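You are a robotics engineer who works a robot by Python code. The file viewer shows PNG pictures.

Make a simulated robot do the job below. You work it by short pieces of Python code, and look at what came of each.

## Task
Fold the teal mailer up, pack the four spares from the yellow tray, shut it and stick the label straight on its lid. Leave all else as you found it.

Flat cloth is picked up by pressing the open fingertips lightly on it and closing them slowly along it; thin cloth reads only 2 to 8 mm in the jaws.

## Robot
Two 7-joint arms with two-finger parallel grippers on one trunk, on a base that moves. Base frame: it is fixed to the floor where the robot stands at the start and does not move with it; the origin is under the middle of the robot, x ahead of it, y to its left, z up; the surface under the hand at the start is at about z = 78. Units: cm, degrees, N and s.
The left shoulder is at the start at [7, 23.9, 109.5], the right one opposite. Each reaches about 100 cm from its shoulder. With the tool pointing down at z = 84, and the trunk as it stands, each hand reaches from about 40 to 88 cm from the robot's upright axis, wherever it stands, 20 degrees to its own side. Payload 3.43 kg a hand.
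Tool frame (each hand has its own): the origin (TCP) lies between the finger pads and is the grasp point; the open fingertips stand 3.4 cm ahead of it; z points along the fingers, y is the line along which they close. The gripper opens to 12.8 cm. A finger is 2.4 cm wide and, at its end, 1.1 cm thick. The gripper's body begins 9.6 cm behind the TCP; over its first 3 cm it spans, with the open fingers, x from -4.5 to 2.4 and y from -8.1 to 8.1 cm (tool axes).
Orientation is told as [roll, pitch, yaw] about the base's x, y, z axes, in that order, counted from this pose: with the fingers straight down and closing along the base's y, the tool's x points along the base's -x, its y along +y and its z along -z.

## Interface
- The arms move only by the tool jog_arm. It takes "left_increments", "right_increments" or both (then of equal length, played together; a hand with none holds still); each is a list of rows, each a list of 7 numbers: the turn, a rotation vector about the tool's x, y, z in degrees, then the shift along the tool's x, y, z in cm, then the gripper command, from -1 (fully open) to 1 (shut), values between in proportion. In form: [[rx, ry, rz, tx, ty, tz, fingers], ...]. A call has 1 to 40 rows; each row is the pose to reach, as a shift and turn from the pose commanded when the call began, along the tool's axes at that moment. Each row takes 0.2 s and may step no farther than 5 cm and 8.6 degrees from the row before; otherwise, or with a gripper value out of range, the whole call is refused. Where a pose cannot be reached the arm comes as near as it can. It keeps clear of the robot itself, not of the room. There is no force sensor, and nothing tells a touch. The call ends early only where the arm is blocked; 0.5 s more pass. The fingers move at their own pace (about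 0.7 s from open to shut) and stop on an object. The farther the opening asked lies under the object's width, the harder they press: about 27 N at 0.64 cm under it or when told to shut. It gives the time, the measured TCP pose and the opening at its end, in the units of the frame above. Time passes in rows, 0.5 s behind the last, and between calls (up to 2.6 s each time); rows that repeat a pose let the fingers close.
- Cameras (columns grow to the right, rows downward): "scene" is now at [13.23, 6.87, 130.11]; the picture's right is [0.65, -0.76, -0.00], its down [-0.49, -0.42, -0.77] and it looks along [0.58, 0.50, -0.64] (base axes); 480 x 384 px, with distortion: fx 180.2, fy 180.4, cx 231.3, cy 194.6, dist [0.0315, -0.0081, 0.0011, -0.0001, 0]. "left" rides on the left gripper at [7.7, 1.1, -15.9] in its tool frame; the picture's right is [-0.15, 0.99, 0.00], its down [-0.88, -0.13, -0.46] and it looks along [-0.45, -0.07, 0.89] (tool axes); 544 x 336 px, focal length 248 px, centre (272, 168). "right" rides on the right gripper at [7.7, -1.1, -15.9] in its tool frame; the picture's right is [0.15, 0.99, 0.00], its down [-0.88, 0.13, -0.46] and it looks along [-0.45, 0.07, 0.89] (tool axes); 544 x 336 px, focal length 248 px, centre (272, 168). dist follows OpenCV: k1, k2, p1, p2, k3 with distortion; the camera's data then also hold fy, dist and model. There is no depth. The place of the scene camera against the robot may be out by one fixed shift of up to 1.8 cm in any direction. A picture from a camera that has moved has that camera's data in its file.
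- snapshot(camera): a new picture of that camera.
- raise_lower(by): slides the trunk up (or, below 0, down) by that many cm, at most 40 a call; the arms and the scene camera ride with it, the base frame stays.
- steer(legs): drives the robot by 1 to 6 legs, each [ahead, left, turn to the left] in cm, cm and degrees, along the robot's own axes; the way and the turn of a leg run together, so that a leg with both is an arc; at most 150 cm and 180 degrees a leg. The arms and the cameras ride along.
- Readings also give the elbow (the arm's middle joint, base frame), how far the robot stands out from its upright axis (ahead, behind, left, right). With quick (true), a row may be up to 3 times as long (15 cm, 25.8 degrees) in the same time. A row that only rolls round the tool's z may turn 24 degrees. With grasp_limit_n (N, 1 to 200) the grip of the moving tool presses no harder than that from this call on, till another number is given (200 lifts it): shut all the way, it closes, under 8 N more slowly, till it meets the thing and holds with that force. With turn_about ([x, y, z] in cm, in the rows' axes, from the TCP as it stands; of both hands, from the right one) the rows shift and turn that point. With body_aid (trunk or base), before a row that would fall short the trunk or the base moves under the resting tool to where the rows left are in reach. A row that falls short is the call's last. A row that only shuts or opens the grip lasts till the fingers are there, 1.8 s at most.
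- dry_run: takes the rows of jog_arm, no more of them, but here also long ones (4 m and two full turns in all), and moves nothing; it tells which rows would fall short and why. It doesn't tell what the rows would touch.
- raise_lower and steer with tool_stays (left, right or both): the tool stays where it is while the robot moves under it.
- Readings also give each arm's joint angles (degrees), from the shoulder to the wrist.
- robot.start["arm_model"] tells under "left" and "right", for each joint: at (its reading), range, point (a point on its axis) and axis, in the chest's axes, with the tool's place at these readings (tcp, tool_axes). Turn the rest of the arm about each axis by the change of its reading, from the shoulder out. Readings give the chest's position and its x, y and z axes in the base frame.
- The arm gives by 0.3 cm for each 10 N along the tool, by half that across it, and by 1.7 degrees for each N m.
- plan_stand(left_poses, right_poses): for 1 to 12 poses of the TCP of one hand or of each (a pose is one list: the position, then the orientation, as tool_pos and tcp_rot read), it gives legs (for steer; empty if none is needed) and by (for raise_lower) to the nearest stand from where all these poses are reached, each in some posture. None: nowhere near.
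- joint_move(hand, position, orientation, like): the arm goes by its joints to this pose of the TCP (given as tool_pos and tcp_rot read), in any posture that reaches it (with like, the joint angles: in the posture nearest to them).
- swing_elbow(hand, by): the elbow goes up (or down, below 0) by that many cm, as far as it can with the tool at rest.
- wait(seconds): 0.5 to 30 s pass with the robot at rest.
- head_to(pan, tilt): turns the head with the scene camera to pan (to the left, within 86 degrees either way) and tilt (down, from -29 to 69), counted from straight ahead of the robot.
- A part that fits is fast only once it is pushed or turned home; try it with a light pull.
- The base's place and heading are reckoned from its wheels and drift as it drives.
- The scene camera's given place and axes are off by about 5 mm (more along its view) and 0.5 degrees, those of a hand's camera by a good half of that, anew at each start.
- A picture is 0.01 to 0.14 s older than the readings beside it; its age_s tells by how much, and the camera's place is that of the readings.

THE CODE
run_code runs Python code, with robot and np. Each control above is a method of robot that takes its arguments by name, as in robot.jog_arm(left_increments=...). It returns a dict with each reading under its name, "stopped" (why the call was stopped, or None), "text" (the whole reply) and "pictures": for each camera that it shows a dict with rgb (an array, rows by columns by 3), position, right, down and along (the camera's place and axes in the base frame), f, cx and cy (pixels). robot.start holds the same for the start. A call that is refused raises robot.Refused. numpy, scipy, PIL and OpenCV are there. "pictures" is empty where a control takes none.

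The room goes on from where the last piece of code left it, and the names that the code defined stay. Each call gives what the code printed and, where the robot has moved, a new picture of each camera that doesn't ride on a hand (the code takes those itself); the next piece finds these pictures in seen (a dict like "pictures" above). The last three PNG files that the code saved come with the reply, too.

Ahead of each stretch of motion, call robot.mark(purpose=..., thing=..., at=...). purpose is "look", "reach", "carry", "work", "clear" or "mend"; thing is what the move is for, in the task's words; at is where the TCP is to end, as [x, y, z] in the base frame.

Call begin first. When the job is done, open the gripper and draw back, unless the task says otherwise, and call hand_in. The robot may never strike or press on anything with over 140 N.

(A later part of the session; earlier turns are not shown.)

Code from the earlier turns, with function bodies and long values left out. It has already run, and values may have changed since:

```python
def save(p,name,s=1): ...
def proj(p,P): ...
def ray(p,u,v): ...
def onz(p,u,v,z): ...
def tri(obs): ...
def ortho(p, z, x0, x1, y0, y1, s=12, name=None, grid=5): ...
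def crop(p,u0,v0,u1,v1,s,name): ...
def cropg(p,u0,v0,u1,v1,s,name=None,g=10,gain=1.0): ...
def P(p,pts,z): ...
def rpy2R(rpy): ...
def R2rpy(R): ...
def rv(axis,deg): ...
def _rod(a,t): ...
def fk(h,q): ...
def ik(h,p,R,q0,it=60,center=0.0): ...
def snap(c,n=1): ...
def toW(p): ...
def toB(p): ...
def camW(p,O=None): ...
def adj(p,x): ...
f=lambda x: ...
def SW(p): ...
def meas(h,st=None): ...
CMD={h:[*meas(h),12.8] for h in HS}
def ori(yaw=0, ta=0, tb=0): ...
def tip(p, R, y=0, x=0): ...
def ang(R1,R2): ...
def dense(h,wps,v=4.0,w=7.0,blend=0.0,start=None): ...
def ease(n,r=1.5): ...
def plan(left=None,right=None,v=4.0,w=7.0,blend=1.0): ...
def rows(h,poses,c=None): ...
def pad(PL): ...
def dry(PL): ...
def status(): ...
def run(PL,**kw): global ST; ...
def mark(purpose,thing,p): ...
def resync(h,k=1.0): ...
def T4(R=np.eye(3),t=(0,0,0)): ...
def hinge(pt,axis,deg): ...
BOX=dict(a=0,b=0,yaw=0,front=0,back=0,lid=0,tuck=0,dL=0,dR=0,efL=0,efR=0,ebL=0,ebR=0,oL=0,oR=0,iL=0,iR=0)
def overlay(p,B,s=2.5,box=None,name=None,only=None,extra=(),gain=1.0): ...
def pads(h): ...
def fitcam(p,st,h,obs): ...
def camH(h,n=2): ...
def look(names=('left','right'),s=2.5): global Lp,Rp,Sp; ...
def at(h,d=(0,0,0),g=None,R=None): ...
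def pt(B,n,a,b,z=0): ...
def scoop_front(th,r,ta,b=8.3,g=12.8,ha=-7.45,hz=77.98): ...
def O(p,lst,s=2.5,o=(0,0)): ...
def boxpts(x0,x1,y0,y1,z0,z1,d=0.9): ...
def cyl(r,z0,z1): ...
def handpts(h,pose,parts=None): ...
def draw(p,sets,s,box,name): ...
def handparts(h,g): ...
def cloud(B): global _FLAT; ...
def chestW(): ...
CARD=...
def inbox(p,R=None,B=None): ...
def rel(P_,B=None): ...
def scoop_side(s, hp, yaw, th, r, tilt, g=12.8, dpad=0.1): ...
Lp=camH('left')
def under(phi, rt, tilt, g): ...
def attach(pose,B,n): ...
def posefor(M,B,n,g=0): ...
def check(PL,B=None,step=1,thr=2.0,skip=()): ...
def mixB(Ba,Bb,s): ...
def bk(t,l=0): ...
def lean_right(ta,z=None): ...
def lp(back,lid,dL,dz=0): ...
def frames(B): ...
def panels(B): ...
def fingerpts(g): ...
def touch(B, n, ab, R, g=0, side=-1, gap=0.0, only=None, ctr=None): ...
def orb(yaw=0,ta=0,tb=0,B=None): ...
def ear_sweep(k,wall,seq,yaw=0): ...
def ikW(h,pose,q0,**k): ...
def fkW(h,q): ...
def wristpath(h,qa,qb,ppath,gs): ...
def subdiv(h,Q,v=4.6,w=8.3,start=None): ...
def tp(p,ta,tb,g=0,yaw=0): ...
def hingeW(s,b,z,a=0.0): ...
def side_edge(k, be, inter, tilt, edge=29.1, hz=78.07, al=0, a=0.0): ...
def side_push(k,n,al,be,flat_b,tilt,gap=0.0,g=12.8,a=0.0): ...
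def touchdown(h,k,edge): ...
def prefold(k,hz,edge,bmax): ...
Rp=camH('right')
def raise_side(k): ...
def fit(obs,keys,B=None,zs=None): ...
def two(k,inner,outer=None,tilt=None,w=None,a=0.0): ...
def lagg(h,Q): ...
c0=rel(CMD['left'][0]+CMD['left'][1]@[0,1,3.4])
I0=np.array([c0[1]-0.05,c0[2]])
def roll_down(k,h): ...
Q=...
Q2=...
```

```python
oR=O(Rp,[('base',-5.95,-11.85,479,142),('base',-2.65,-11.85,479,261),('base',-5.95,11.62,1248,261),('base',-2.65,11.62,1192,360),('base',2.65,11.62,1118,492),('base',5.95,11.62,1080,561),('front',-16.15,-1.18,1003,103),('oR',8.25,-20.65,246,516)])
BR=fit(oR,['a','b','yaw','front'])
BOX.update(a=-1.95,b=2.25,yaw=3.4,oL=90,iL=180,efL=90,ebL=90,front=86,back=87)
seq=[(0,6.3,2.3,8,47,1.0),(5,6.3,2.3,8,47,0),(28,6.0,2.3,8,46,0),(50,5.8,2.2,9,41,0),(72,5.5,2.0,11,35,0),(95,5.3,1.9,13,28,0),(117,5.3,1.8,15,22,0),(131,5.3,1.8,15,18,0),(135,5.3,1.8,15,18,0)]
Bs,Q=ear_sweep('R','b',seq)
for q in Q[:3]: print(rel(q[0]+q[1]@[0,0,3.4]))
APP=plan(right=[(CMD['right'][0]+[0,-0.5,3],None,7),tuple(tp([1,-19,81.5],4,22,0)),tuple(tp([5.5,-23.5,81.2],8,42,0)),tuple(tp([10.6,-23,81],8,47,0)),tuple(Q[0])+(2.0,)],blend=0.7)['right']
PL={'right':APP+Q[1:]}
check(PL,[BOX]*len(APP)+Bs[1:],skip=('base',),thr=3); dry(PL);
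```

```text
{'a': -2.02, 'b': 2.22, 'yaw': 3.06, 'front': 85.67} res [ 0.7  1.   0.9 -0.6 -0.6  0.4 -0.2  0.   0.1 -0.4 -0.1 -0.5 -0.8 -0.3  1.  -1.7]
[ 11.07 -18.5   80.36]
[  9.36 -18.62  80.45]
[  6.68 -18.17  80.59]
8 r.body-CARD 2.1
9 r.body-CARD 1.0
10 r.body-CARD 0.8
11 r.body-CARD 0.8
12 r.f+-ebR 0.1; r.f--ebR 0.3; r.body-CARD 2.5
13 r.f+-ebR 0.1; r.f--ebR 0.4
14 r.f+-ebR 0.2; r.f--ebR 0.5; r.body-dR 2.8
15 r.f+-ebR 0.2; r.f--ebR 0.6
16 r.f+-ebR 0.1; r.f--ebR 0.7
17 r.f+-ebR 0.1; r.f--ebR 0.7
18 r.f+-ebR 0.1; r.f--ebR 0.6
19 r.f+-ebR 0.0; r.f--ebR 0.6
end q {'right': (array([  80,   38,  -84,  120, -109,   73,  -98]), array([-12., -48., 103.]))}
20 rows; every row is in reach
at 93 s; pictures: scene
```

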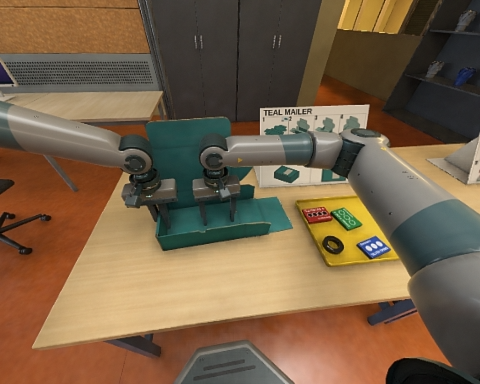

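```python
TRAY=np.array([[a,b,81.3] for a in np.arange(-22,3.6,0.8) for b in np.arange(-58.8,-31,0.8)])
CARD0=CARD.copy(); CARD=np.vstack([CARD0,TRAY])
Bold=dict(BOX); MG=attach(meas('left'),Bold,'base')
BOX.update(a=-2.7,b=3.3,yaw=0.0)
seq=[(0,6.3,2.3,11,48,1.0),(5,6.3,2.3,11,48,0),(28,6.0,2.3,11,47,0),(50,5.8,2.2,11,41,0),(72,5.5,2.0,12,35,0),(95,5.3,1.9,13,28,0),(117,5.3,1.8,15,22,0),(131,5.3,1.8,15,18,0),(135,5.3,1.8,15,18,0)]
Bs,Q=ear_sweep('R','b',seq)
APP=plan(right=[(CMD['right'][0]+[0,-0.5,3],None,7),tuple(tp([1,-19,81.5],4,22,0)),tuple(tp([5.5,-23.5,81.2],9,42,0)),tuple(tp([10.8,-23,81],11,48,0)),tuple(Q[0])+(2.0,)],blend=0.7)['right']
Bm=[mixB(Bold,BOX,s) for s in (0,0.1,0.4,0.75,1)]
PL={'right':APP+Q[1:],'left':[posefor(MG,B,'base') for B in Bm]}
check({'right':PL['right']},Bm+[BOX]*(len(APP)-5)+Bs[1:],skip=('base','ebR'),thr=3)
if 'every row' in dry(PL)['text']:
    mark('reach','teal mailer: back right ear',Q[0][0])
    run({'right':APP,'left':PL['left']}); look(('right',)); overlay(Rp,BOX,2.5,None,'r.png',gain=1.2); overlay(Sp,BOX,6,(105,110,315,265),'a.png',gain=1.3)
```

```text
9 r.body-CARD 2.6
10 r.body-CARD 2.9
end q {'right': (array([  79,   37,  -84,  122, -112,   76,  -91]), array([-12., -47., 103.]))}
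20 rows; every row is in reach
["left joints allow a turn about the tool's z of: [250.0, -100.0]", "right joints allow a turn about the tool's z of: [360.0, -30.0]"]
left p [-2.6  15.56 82.64] err [-0.02  0.16  0.04] rot err [ 0.   0.1 -0.2] w 0.86 q [ 112   32 -124  118   97  -63   77] elb [-13.  44. 121.]
right p [  7.61 -17.67  82.64] err [-0.25  0.01  0.06] rot err [-0.1 -0.  -0. ] w 0.0 q [  64   54  -71  104  -77   50 -138] elb [-23. -57.  99.]
t 96.2 chest z 109.24
at 96 s; pictures: scene, r.png, a.png
```

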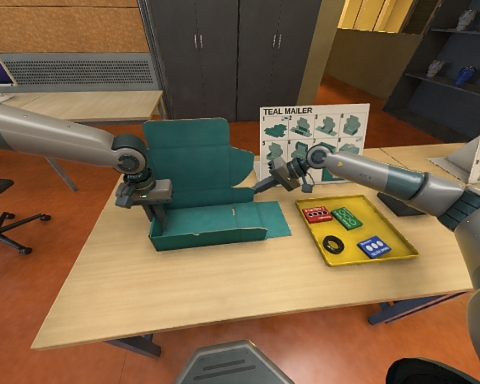

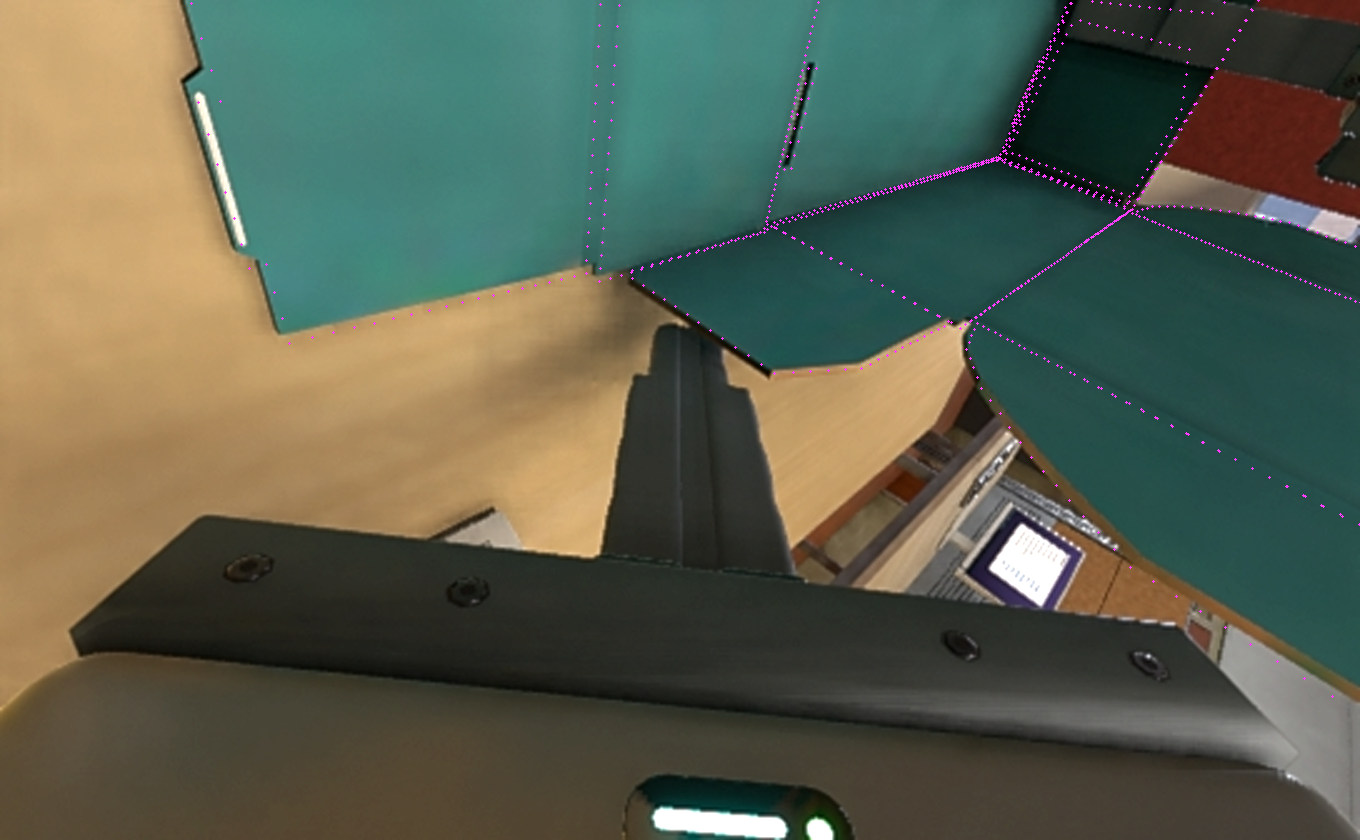

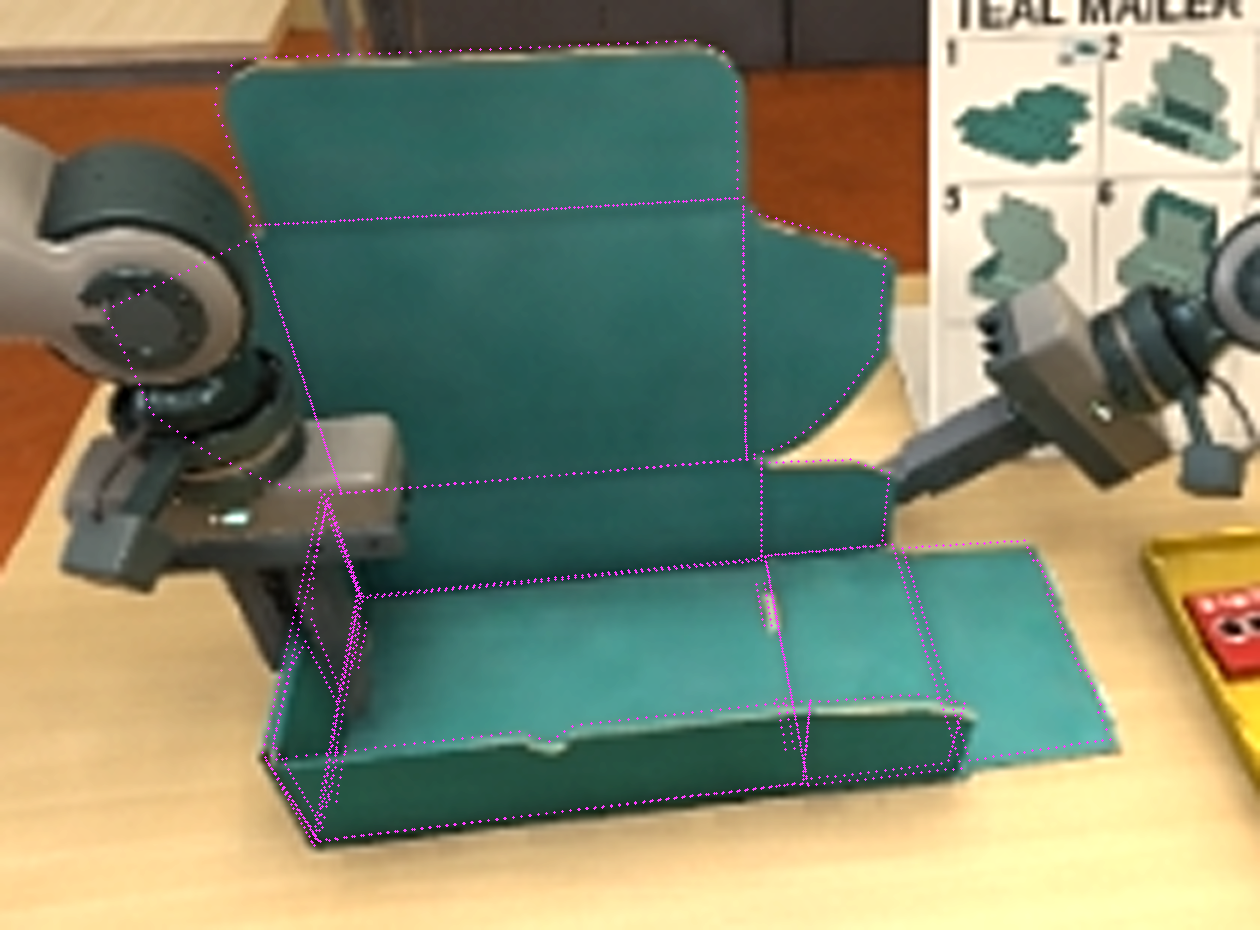

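```python
BOX.update(a=-2.8,b=3.25)
Bs,Q=ear_sweep('R','b',seq)
outb=[tp([2.6,-11.5,80.6],13,19),tp([0.8,-15,81],8,21),tp([-1.5,-18.5,81.2],3,19),tp([-4.3,-21.6,81],2,16),tp([-7.3,-22.9,80.7],2,14),tp([-10.3,-22.0,80.5],2,13)]
seqf=[(0,6.2,2.0,2,13,0.9),(8,6.0,2.0,2,13,0),(32,5.7,1.9,2,15,0),(56,5.5,1.9,0,16,0),(80,5.3,1.8,-2,16,0),(103,5.3,1.8,-5,16,0),(121,5.3,1.8,-7,16,0),(131,5.3,1.8,-7,16,0),(134,5.3,1.8,-7,16,0)]
Bf,Qf=ear_sweep('R','f',seqf)
first=side_edge('R',0,-0.6,1.5,29.1,hz=78.07)[1]
fin=[tp([-2.6,-11.5,80.6],-5,15),tp([-1.2,-15.5,81],-3,12),tp([-0.4,-19.5,81],-1,7,3),tp([0,-22.5,80.4],0,3,8),[first[0]+[0,0,1.3],first[1],12.8],[first[0]+[0,0,0.9],first[1],12.8]]
A=subdiv('right',Q[1:]+[Q[-1]]+outb+Qf+[Qf[-1]]+fin)
Bl=Bs[1:]+[Bs[-1]]*2+[dict(BOX,ebR=89)]*6+[dict(B,ebR=89) for B in Bf]+[dict(BOX,ebR=89,efR=88)]*10
check({'right':A},Bl,skip=('efR','ebR'))
if 'every row' in dry({'right':A})['text']:
    mark('work','teal mailer: right ears',Qf[-1][0])
    run({'right':A,'left':[at('left',(0,0,-0.35))]}); look(('right',)); BOX.update(ebR=89,efR=88); overlay(Rp,BOX,2.5,None,'a.png',gain=1.2)
```

```text
30 r.f--iR 0.8
end q {'right': (array([  84,   44,  -88,  119,  -94,   89, -105]), array([-15., -52., 106.]))}
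31 rows; every row is in reach
["left joints allow a turn about the tool's z of: [250.0, -100.0]", "right joints allow a turn about the tool's z of: [280.0, -60.0]"]
left p [-2.7  15.37 82.44] err [-0.13 -0.02  0.19] rot err [-0.  -0.5 -0.2] w 0.87 q [ 111   32 -124  118   96  -62   78] elb [-13.  44. 121.]
right p [ -3.15 -20.08  82.46] err [-0.35 -0.11  0.02] rot err [ 0.1 -0.  -0.2] w 12.82 q [  83   45  -86  120  -95   90 -105] elb [-16. -52. 106.]
t 103.4 chest z 109.64
at 103 s; pictures: scene, r.png, a.png
```

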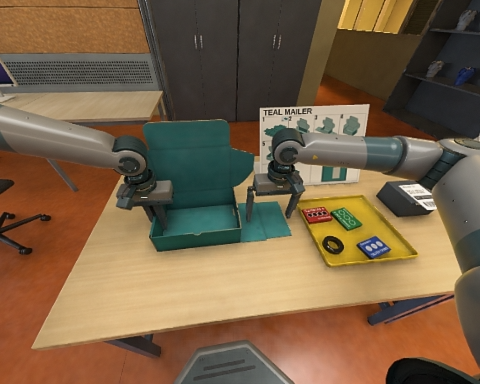

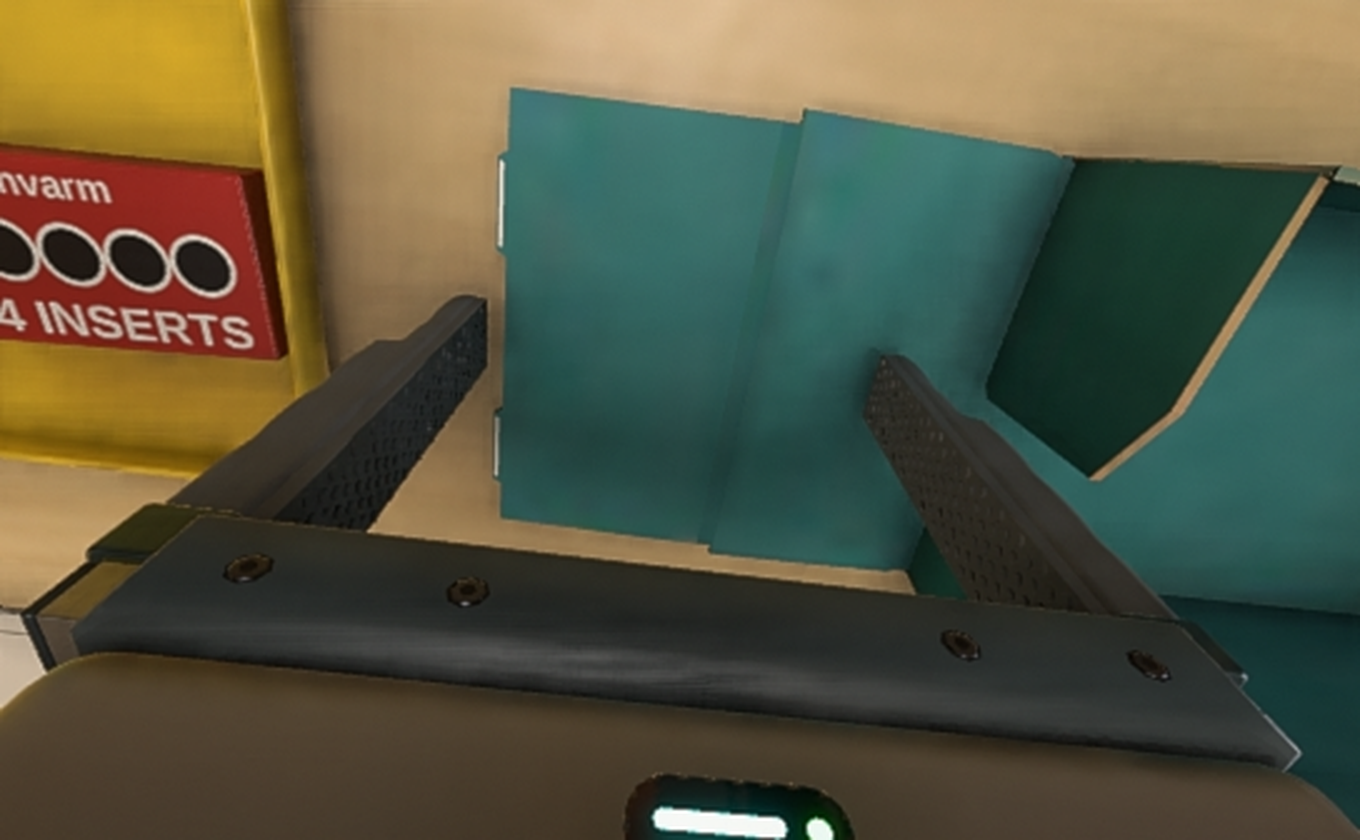

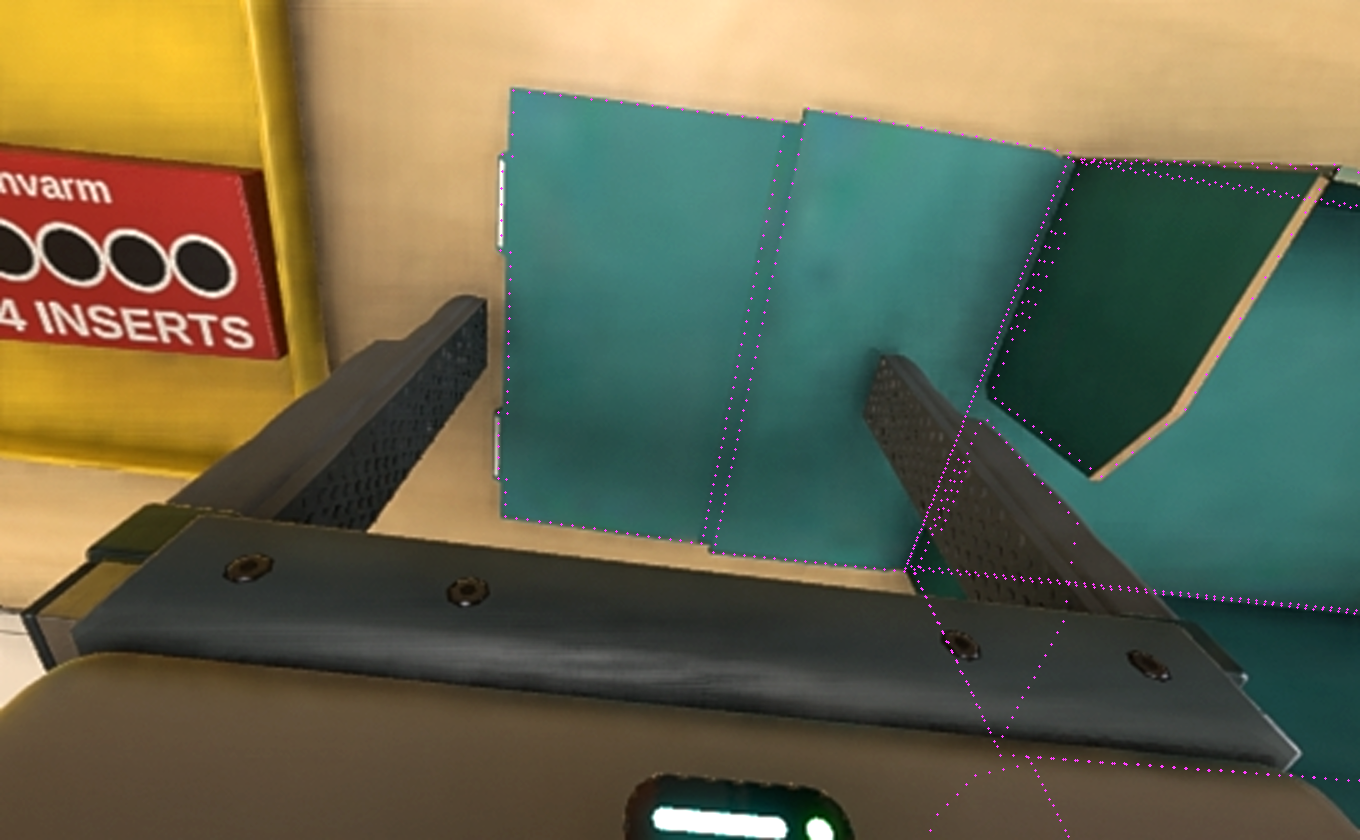

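```python
overlay(Sp,BOX,8,(200,150,300,255),'a.png',gain=1.3)
mark('work','teal mailer: right side wall',inbox([0,-10,91]))
q=side_edge('R',0,-0.55,1.5,29.2,hz=77.8)[1]
run({'right':[[q[0]+[0.2,0,0.45],q[1],12.8],[q[0]+[0.2,0,0],q[1],12.8]]}); p,R=meas('right'); zt=(p+R@[0,-6.4,3.4])[2]; print('tip z',zt)
Bs,Q=prefold('R',min(zt,78.1),29.2,155)
run({'right':Q[:7]}); look(('right',))
```

```text
["right joints allow a turn about the tool's z of: [280.0, -60.0]"]
left p [-2.71 15.39 82.43] err [-0.13 -0.01  0.18] rot err [-0.  -0.6 -0.2] w 0.87 q [ 111   32 -124  118   96  -62   78] elb [-13.  44. 122.]
right p [ -2.89 -20.06  81.5 ] err [-0.29 -0.04  0.23] rot err [-0.4  0.  -0.1] w 12.82 q [  82   45  -87  119  -96   90 -105] elb [-15. -52. 105.]
t 104.0 chest z 109.66
tip z 77.9777629474284
["right joints allow a turn about the tool's z of: [280.0, -60.0]"]
left p [-2.62 15.75 82.44] err [-0.04  0.35  0.19] rot err [ 0.2 -0.3 -0.1] w 0.87 q [ 111   33 -124  118   96  -63   78] elb [-13.  44. 122.]
right p [ -3.05 -19.12  87.68] err [-0.25 -0.56  0.09] rot err [-2.3  0.1 -0.3] w 12.82 q [  82   51  -78  120  -85   82 -111] elb [-19. -56. 106.]
t 106.1 chest z 109.45
at 106 s; pictures: scene, a.png, r.png
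```

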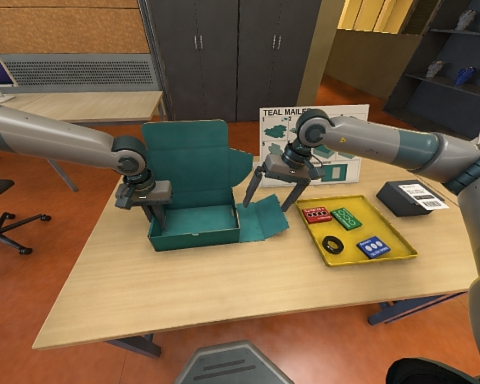

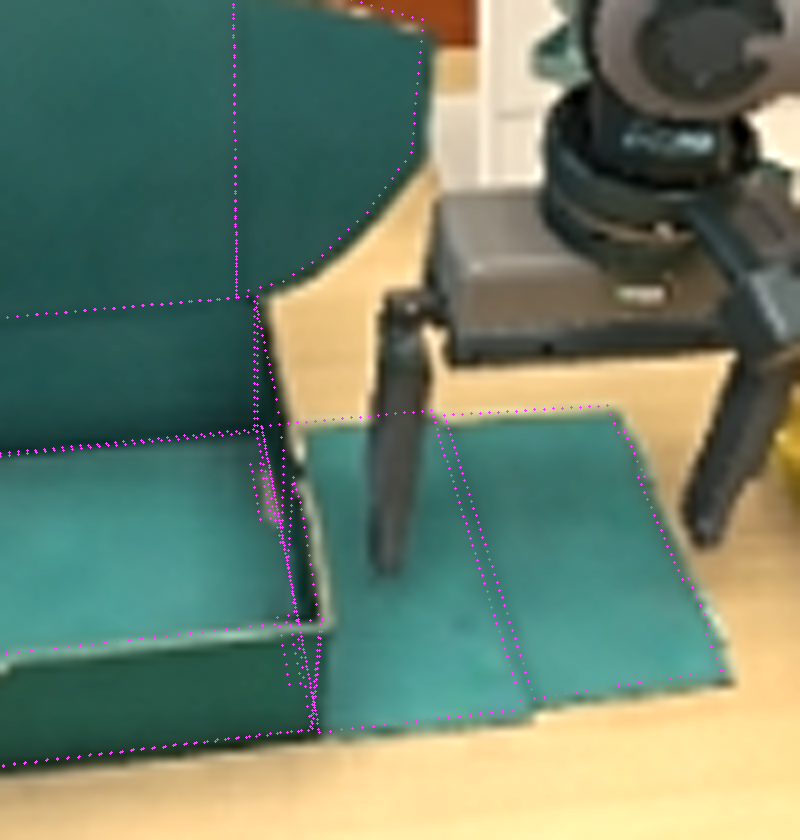

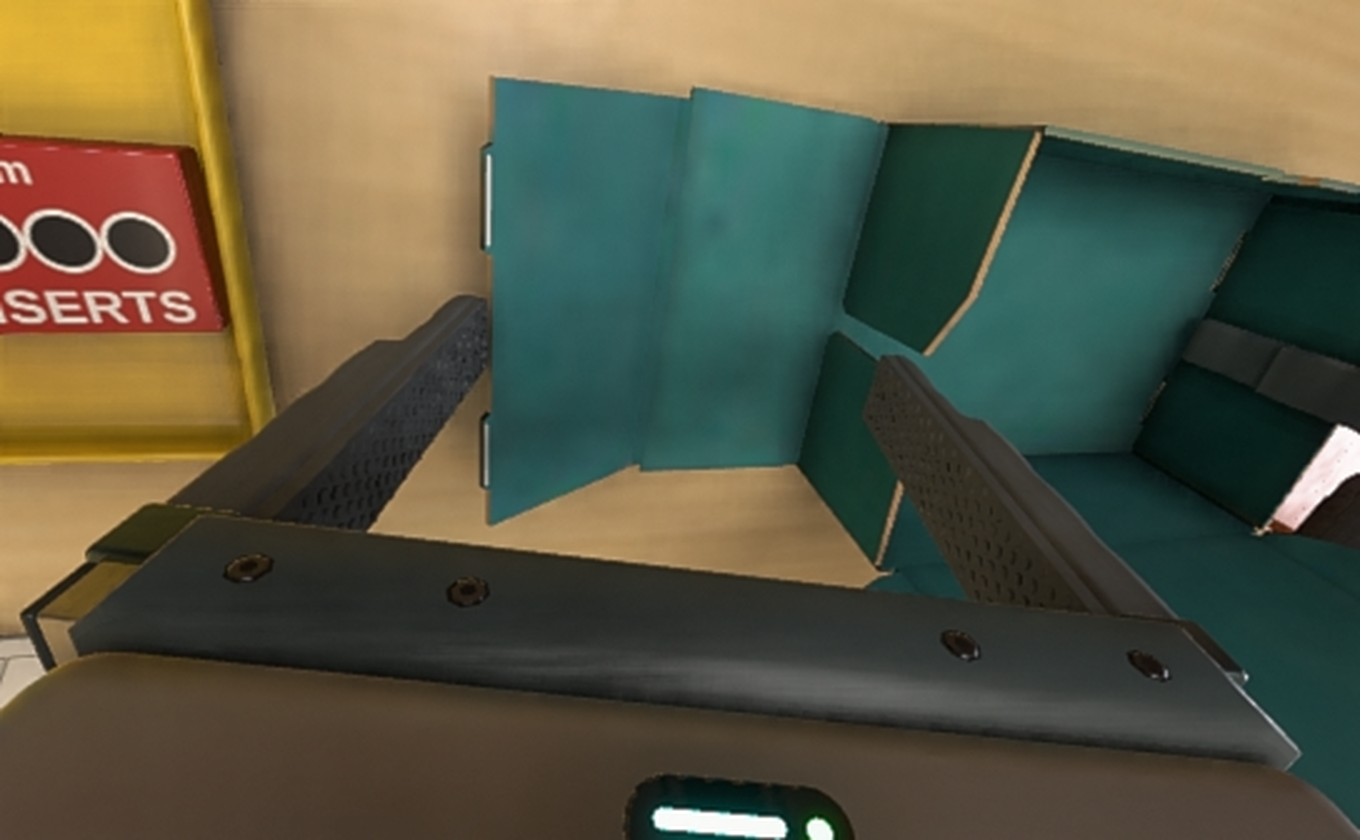

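```python
def outer_at(k,b,z,tilt,g,a=0.0):
    s=1 if k=='L' else -1; R=orb(0,0,-s*tilt); return [inbox([a,s*b,z])-R@np.array([0,s*g/2,3.4]),R,g]
Q=[outer_at('R',*x) for x in ((26.7,83.4,24,12.8),(26.0,84.7,31,12.8),(24.7,85.7,37,12.8),(22.8,86.3,39,12.8),(20.5,86.8,38,12),(18.0,87.7,36,10.5),(15.2,89.0,34,8.8),(12.4,89.7,33,7.2),(10.3,89.4,32,6.2),(9.1,88.7,31,6),(8.7,88.1,31,6))]
Bs=[dict(BOX,oR=al,iR=be) for al,be in ((2,36),(6,38),(15,30),(25,24),(38,20),(52,20),(68,26),(82,33),(88,42),(90,56),(90,64))]
check({'right':Q},Bs,skip=('iR',))
if 'every row' in dry({'right':subdiv('right',Q)})['text']:
    run({'right':subdiv('right',Q)}); look(('right','left')); overlay(Sp,Bs[-1],6,(105,110,315,265),'a.png',gain=1.3)
```

```text
end q {'right': (array([  83,   38,  -76,  117,  -84,   71, -101]), array([-12., -49., 106.]))}
11 rows; every row is in reach
["right joints allow a turn about the tool's z of: [270.0, -70.0]"]
left p [-2.6  15.55 82.53] err [-0.03  0.15  0.28] rot err [-0.  -0.5 -0. ] w 0.87 q [ 112   32 -124  118   96  -62   78] elb [-13.  44. 122.]
right p [-3.05 -4.71 92.66] err [-0.25 -0.08  0.1 ] rot err [-0.1  0.1  0.1] w 6.01 q [  84   39  -76  119  -84   71 -101] elb [-12. -49. 106.]
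t 108.9 chest z 109.6
at 109 s; pictures: scene, l.png, r.png, a.png
```

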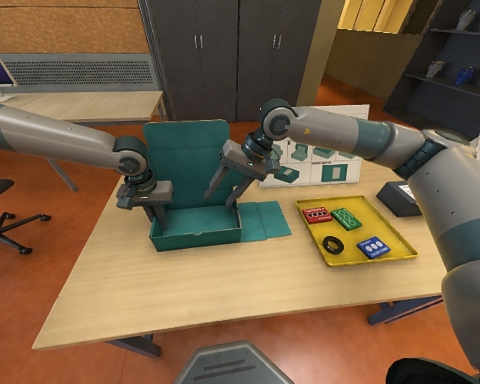

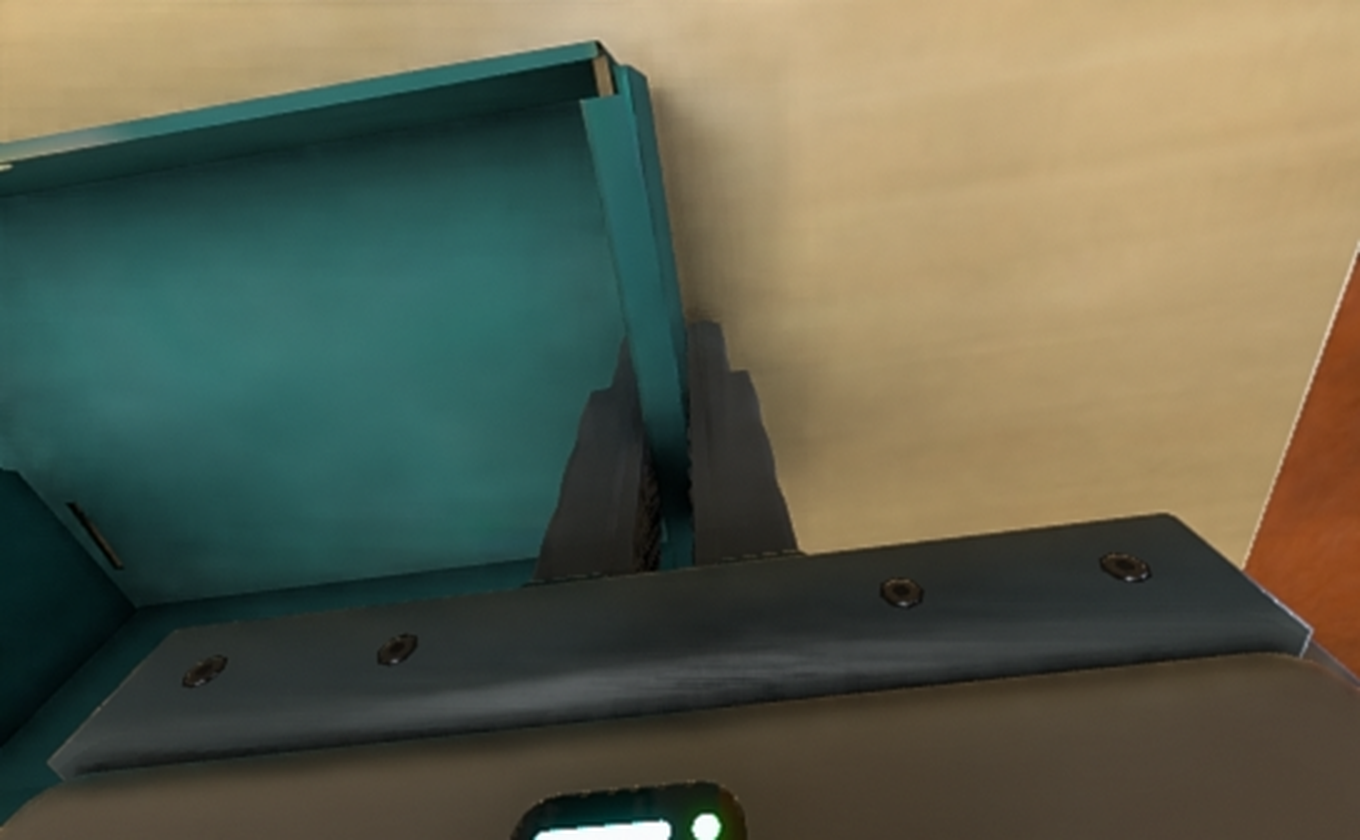

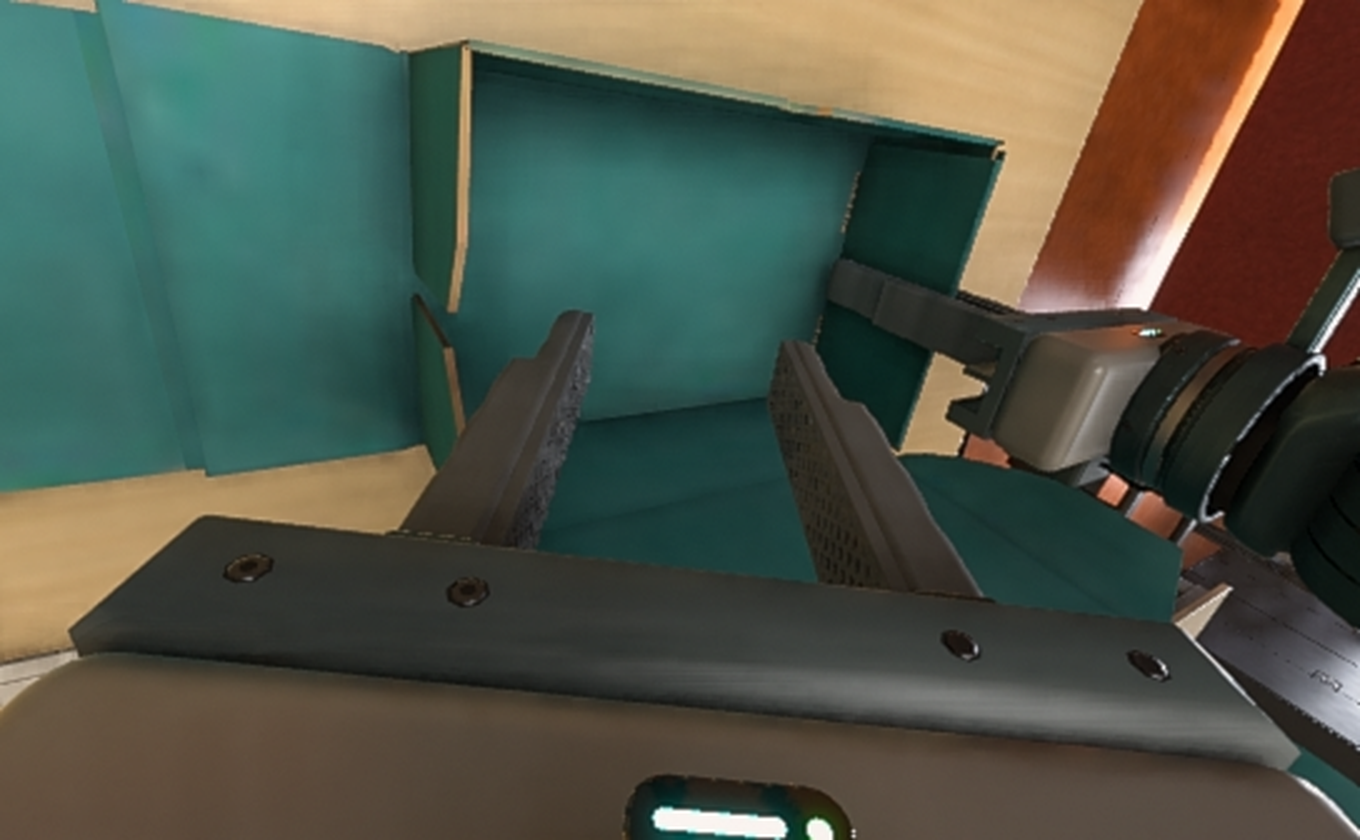

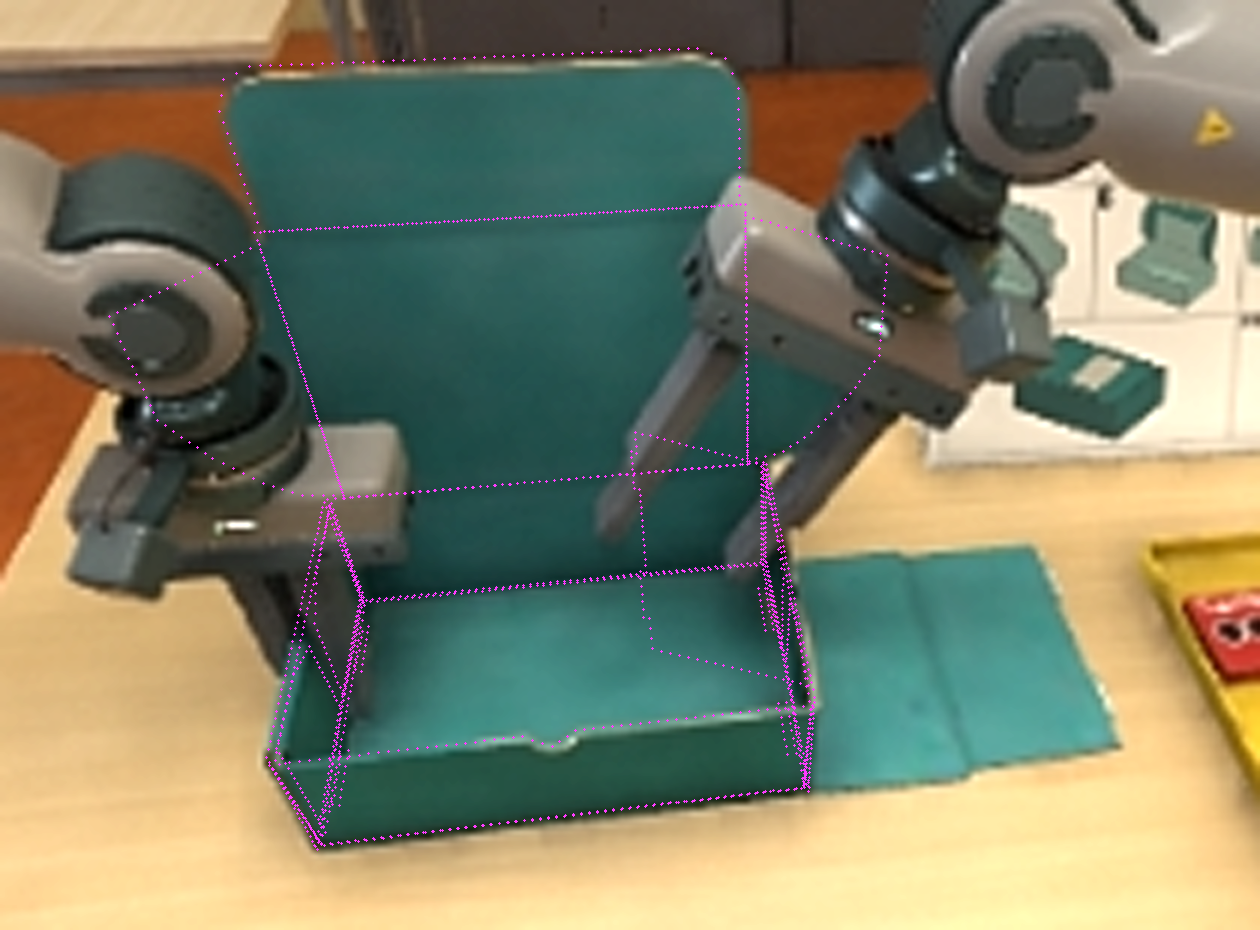

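```python
for x,y in ((206,476),(423,446)): print(rel(onz(Rp,(x+.5)/2.5-.5,(y+.5)/2.5-.5,78.3)))
first=side_edge('R',0,-0.6,1.5,29.2,hz=77.8)[1]
PL=plan(right=[(inbox([0,-12,93.5]),orb(0,0,24),9),(inbox([0,-22.5,90]),orb(0,0,8),12.8),(first[0]+[0.2,0,2.5],first[1],12.8),(first[0]+[0.2,0,0],first[1],12.8,1.0)],blend=0.8)
check(PL,skip=('iR','oR'))
mark('mend','teal mailer: right side flap',first[0])
run(PL); p,R=meas('right'); zt=(p+R@[0,-6.4,3.4])[2]; print('tip z',zt,rel(p+R@[0,-6.4,3.4]))
Rp=camH('right'); cropg(Rp,160,30,260,220,5,'a.png',gain=1.2)
```

```text
[  8.31 -20.81  78.3 ]
[  8.31 -12.45  78.3 ]
8 r.f--table -0.4
end q {'right': (array([  84,   44,  -89,  118,  -95,   87, -106]), array([-15., -52., 106.]))}
["right joints allow a turn about the tool's z of: [280.0, -60.0]"]
left p [-2.62 15.53 82.52] err [-0.04  0.13  0.27] rot err [-0.  -0.4  0. ] w 0.87 q [ 111   32 -124  118   95  -62   78] elb [-12.  44. 122.]
right p [ -2.79 -20.07  81.51] err [-0.19 -0.01  0.24] rot err [-0.3  0.  -0. ] w 12.78 q [  84   45  -90  119  -96   87 -105] elb [-15. -52. 106.]
t 111.1 chest z 110.04
tip z 77.97671418893205 [  0.01 -29.65  77.98]
at 111 s; pictures: scene, a.png
```

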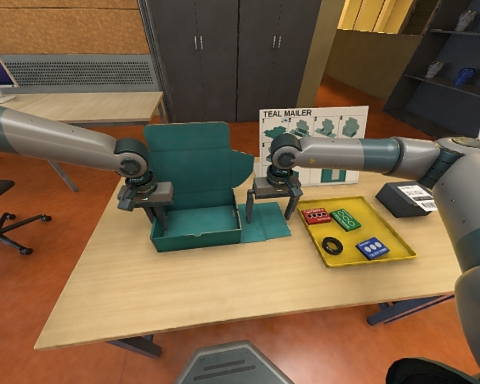

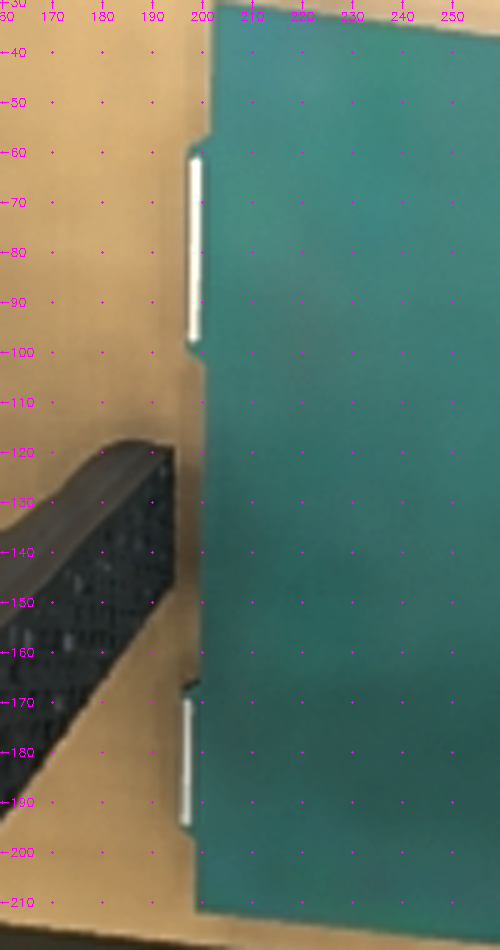

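```python
S=[side_edge('R',*x,edge=29.3,hz=77.88) for x in ((0,0.1,1.5),(0,0.45,1.5),(1,0.5,1.7),(5,0.52,3),(12,0.54,6.5),(20,0.56,12),(28,0.58,17),(35,0.6,21))]
mark('work','teal mailer: right side wall',inbox([0,-10,91]))
run({'right':[q for b,q in S]}); look(()); Rp=camH('right'); cropg(Rp,160,20,300,220,5,'a.png',gain=1.4)
p,R=meas('right'); print(rel(p+R@[0,-6.4,3.4]))
```

```text
["right joints allow a turn about the tool's z of: [290.0, -50.0]"]
left p [-2.63 15.66 82.45] err [-0.05  0.26  0.2 ] rot err [ 0.3 -0.2 -0.1] w 0.91 q [ 111   32 -124  118   96  -62   78] elb [-12.  44. 122.]
right p [ -3.04 -19.44  87.62] err [-0.24 -0.3  -0.01] rot err [-0.5 -0.1 -0.1] w 12.83 q [  82   54  -80  120  -84   77 -114] elb [-20. -57. 107.]
t 113.3 chest z 110.0
[ -0.23 -27.5   82.19]
at 113 s; pictures: scene, a.png
```

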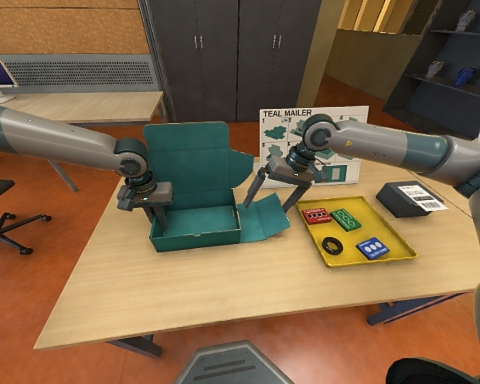

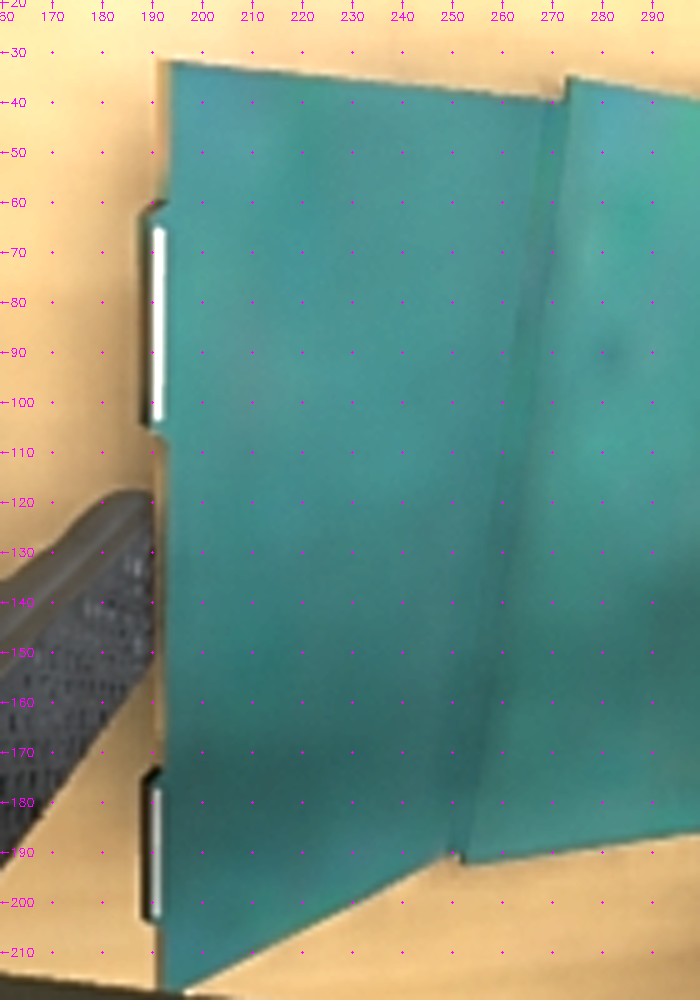

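```python
Q=[outer_at('R',*x) for x in ((26.2,83.1,23,12.8),(24.6,84.0,25,12.8),(22.6,84.8,27,12.8),(20.4,85.8,29,12),(18.0,87.3,31,10.5),(15.2,88.9,32,8.8),(12.4,89.7,33,7.2),(10.3,89.4,32,6.2),(9.1,88.7,31,6),(8.7,88.1,31,6))]
run({'right':subdiv('right',Q)}); look(('right',)); overlay(Sp,Bs[-1],6,(105,110,315,265),'a.png',gain=1.3)
```

```text
["right joints allow a turn about the tool's z of: [320.0, -70.0]"]
left p [-2.63 15.6  82.43] err [-0.05  0.21  0.18] rot err [ 0.3 -0.3 -0.2] w 0.89 q [ 110   32 -125  118   95  -62   78] elb [-12.  44. 122.]
right p [-2.73 -4.62 92.48] err [ 0.07  0.01 -0.08] rot err [-0.5  0.1 -0.1] w 6.02 q [  84   39  -78  119  -85   69 -101] elb [-12. -48. 108.]
t 116.0 chest z 110.66
at 116 s; pictures: scene, r.png, a.png
```

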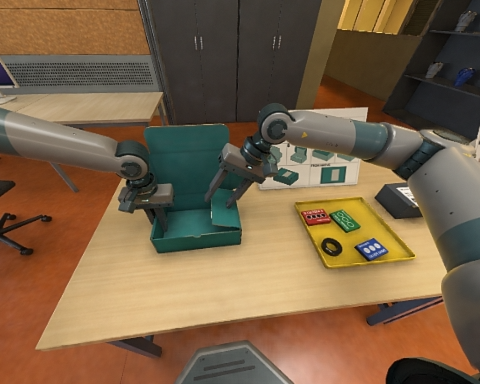

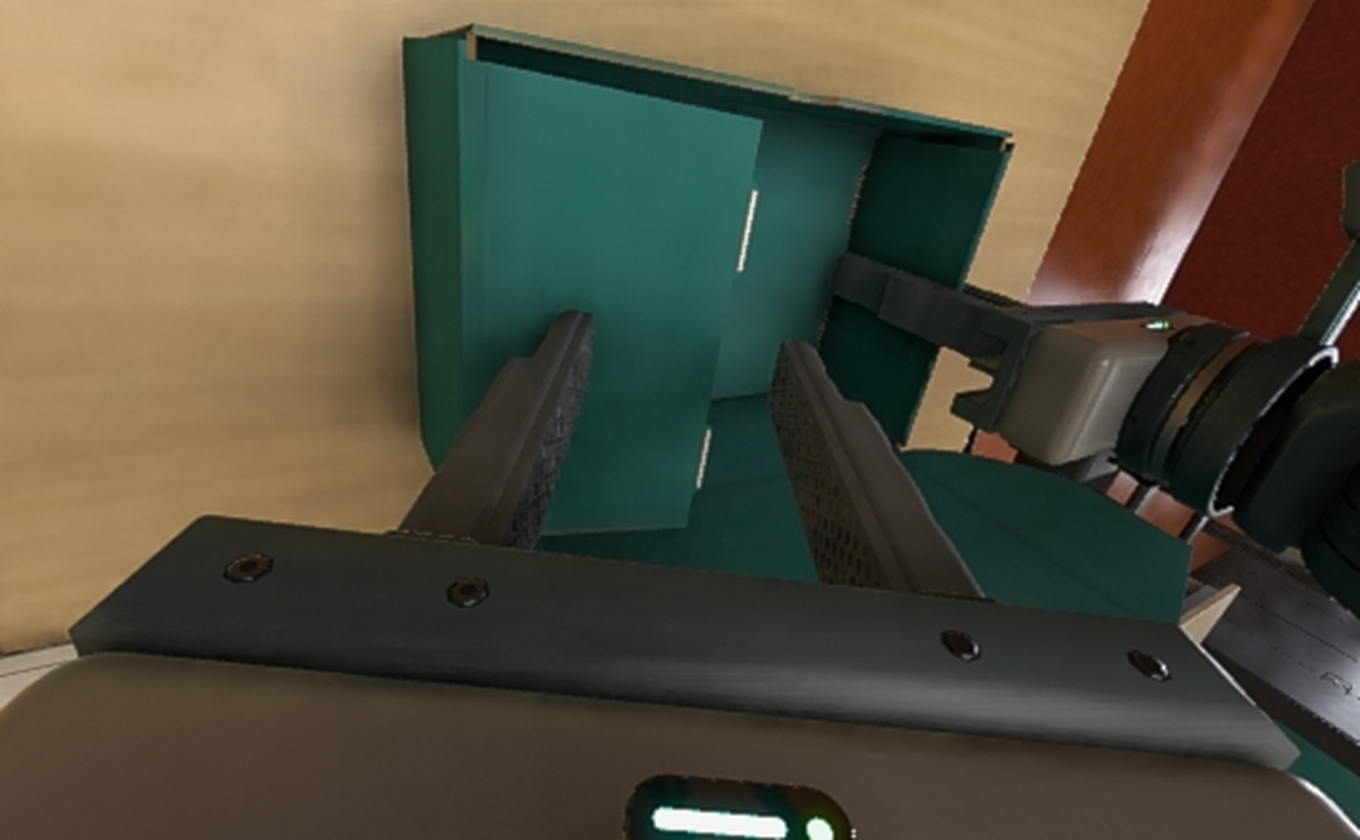

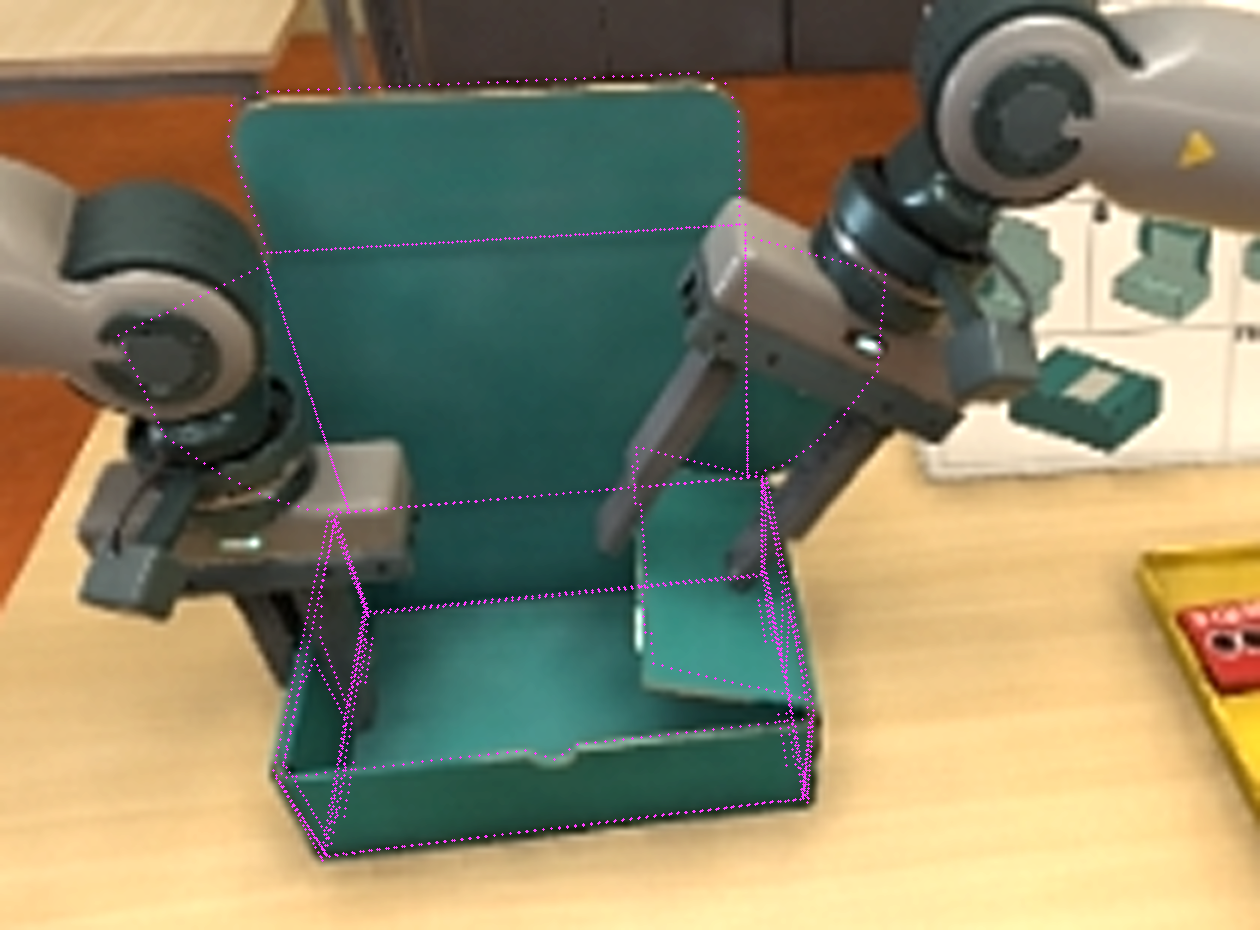

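```python
Q=[outer_at('R',8.7,88.1,28,4.0),outer_at('R',8.7,88.05,23,2.3),two('R',(6.5,88.55),tilt=16,w=2.4),two('R',(6.5,88.5),tilt=10,w=3.6),two('R',(6.5,88.5),tilt=9,w=5.6),two('R',(6.45,88.45),tilt=11,w=7.3),
   two('R',(6.4,88.2),tilt=18,w=7.4),two('R',(6.25,87.5),(13.0,84.3)),two('R',(6.15,86.2),(12.85,83.2)),two('R',(6.4,84.6),(12.8,82.1)),two('R',(7.0,83.0),(12.8,81.1)),two('R',(7.7,81.4),(12.8,80.1)),two('R',(8.4,80.0),(12.8,79.35)),two('R',(9.1,79.15),(12.8,79.05))]
Q=lagg('right',Q)
Q2=[two('R',(9.9,79.0),(12.75,79.0)),two('R',(10.7,79.03),(12.7,79.03)),two('R',(11.4,79.05),(12.7,79.05)),two('R',(11.7,79.05),(12.65,79.05))]
for q,g in zip(Q2,(3.2,1.8,0.5,0)): q[2]=g
A=subdiv('right',Q[:-1]+Q2+[list(Q2[-1])])
check({'right':A},dict(BOX,oR=90,iR=180),skip=('iR','oR','efR','ebR','base'))
if 'every row' in dry({'right':A})['text']:
    mark('work','teal mailer: right roll-over tabs',Q2[-1][0])
    run({'right':A}); look(('right','left')); cropg(Lp,0,60,120,260,6,'a.png',gain=1.8)
```

```text
end q {'right': (array([ 86,  29, -93, 113, -95,  87, -95]), array([ -9., -42., 108.]))}
19 rows; every row is in reach
["right joints allow a turn about the tool's z of: [270.0, -70.0]"]
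left p [-2.68 15.63 82.4 ] err [-0.1   0.23  0.15] rot err [ 0.2 -0.2 -0.1] w 0.89 q [ 110   32 -125  118   95  -62   78] elb [-12.  44. 122.]
right p [-3.03 -8.84 82.64] err [-0.23  0.08  0.19] rot err [-0.2 -0.1 -0.2] w 0.9 q [ 87  29 -92 115 -95  88 -93] elb [ -9. -42. 108.]
t 120.4 chest z 110.56
at 120 s; pictures: scene, l.png, r.png, a.png
```

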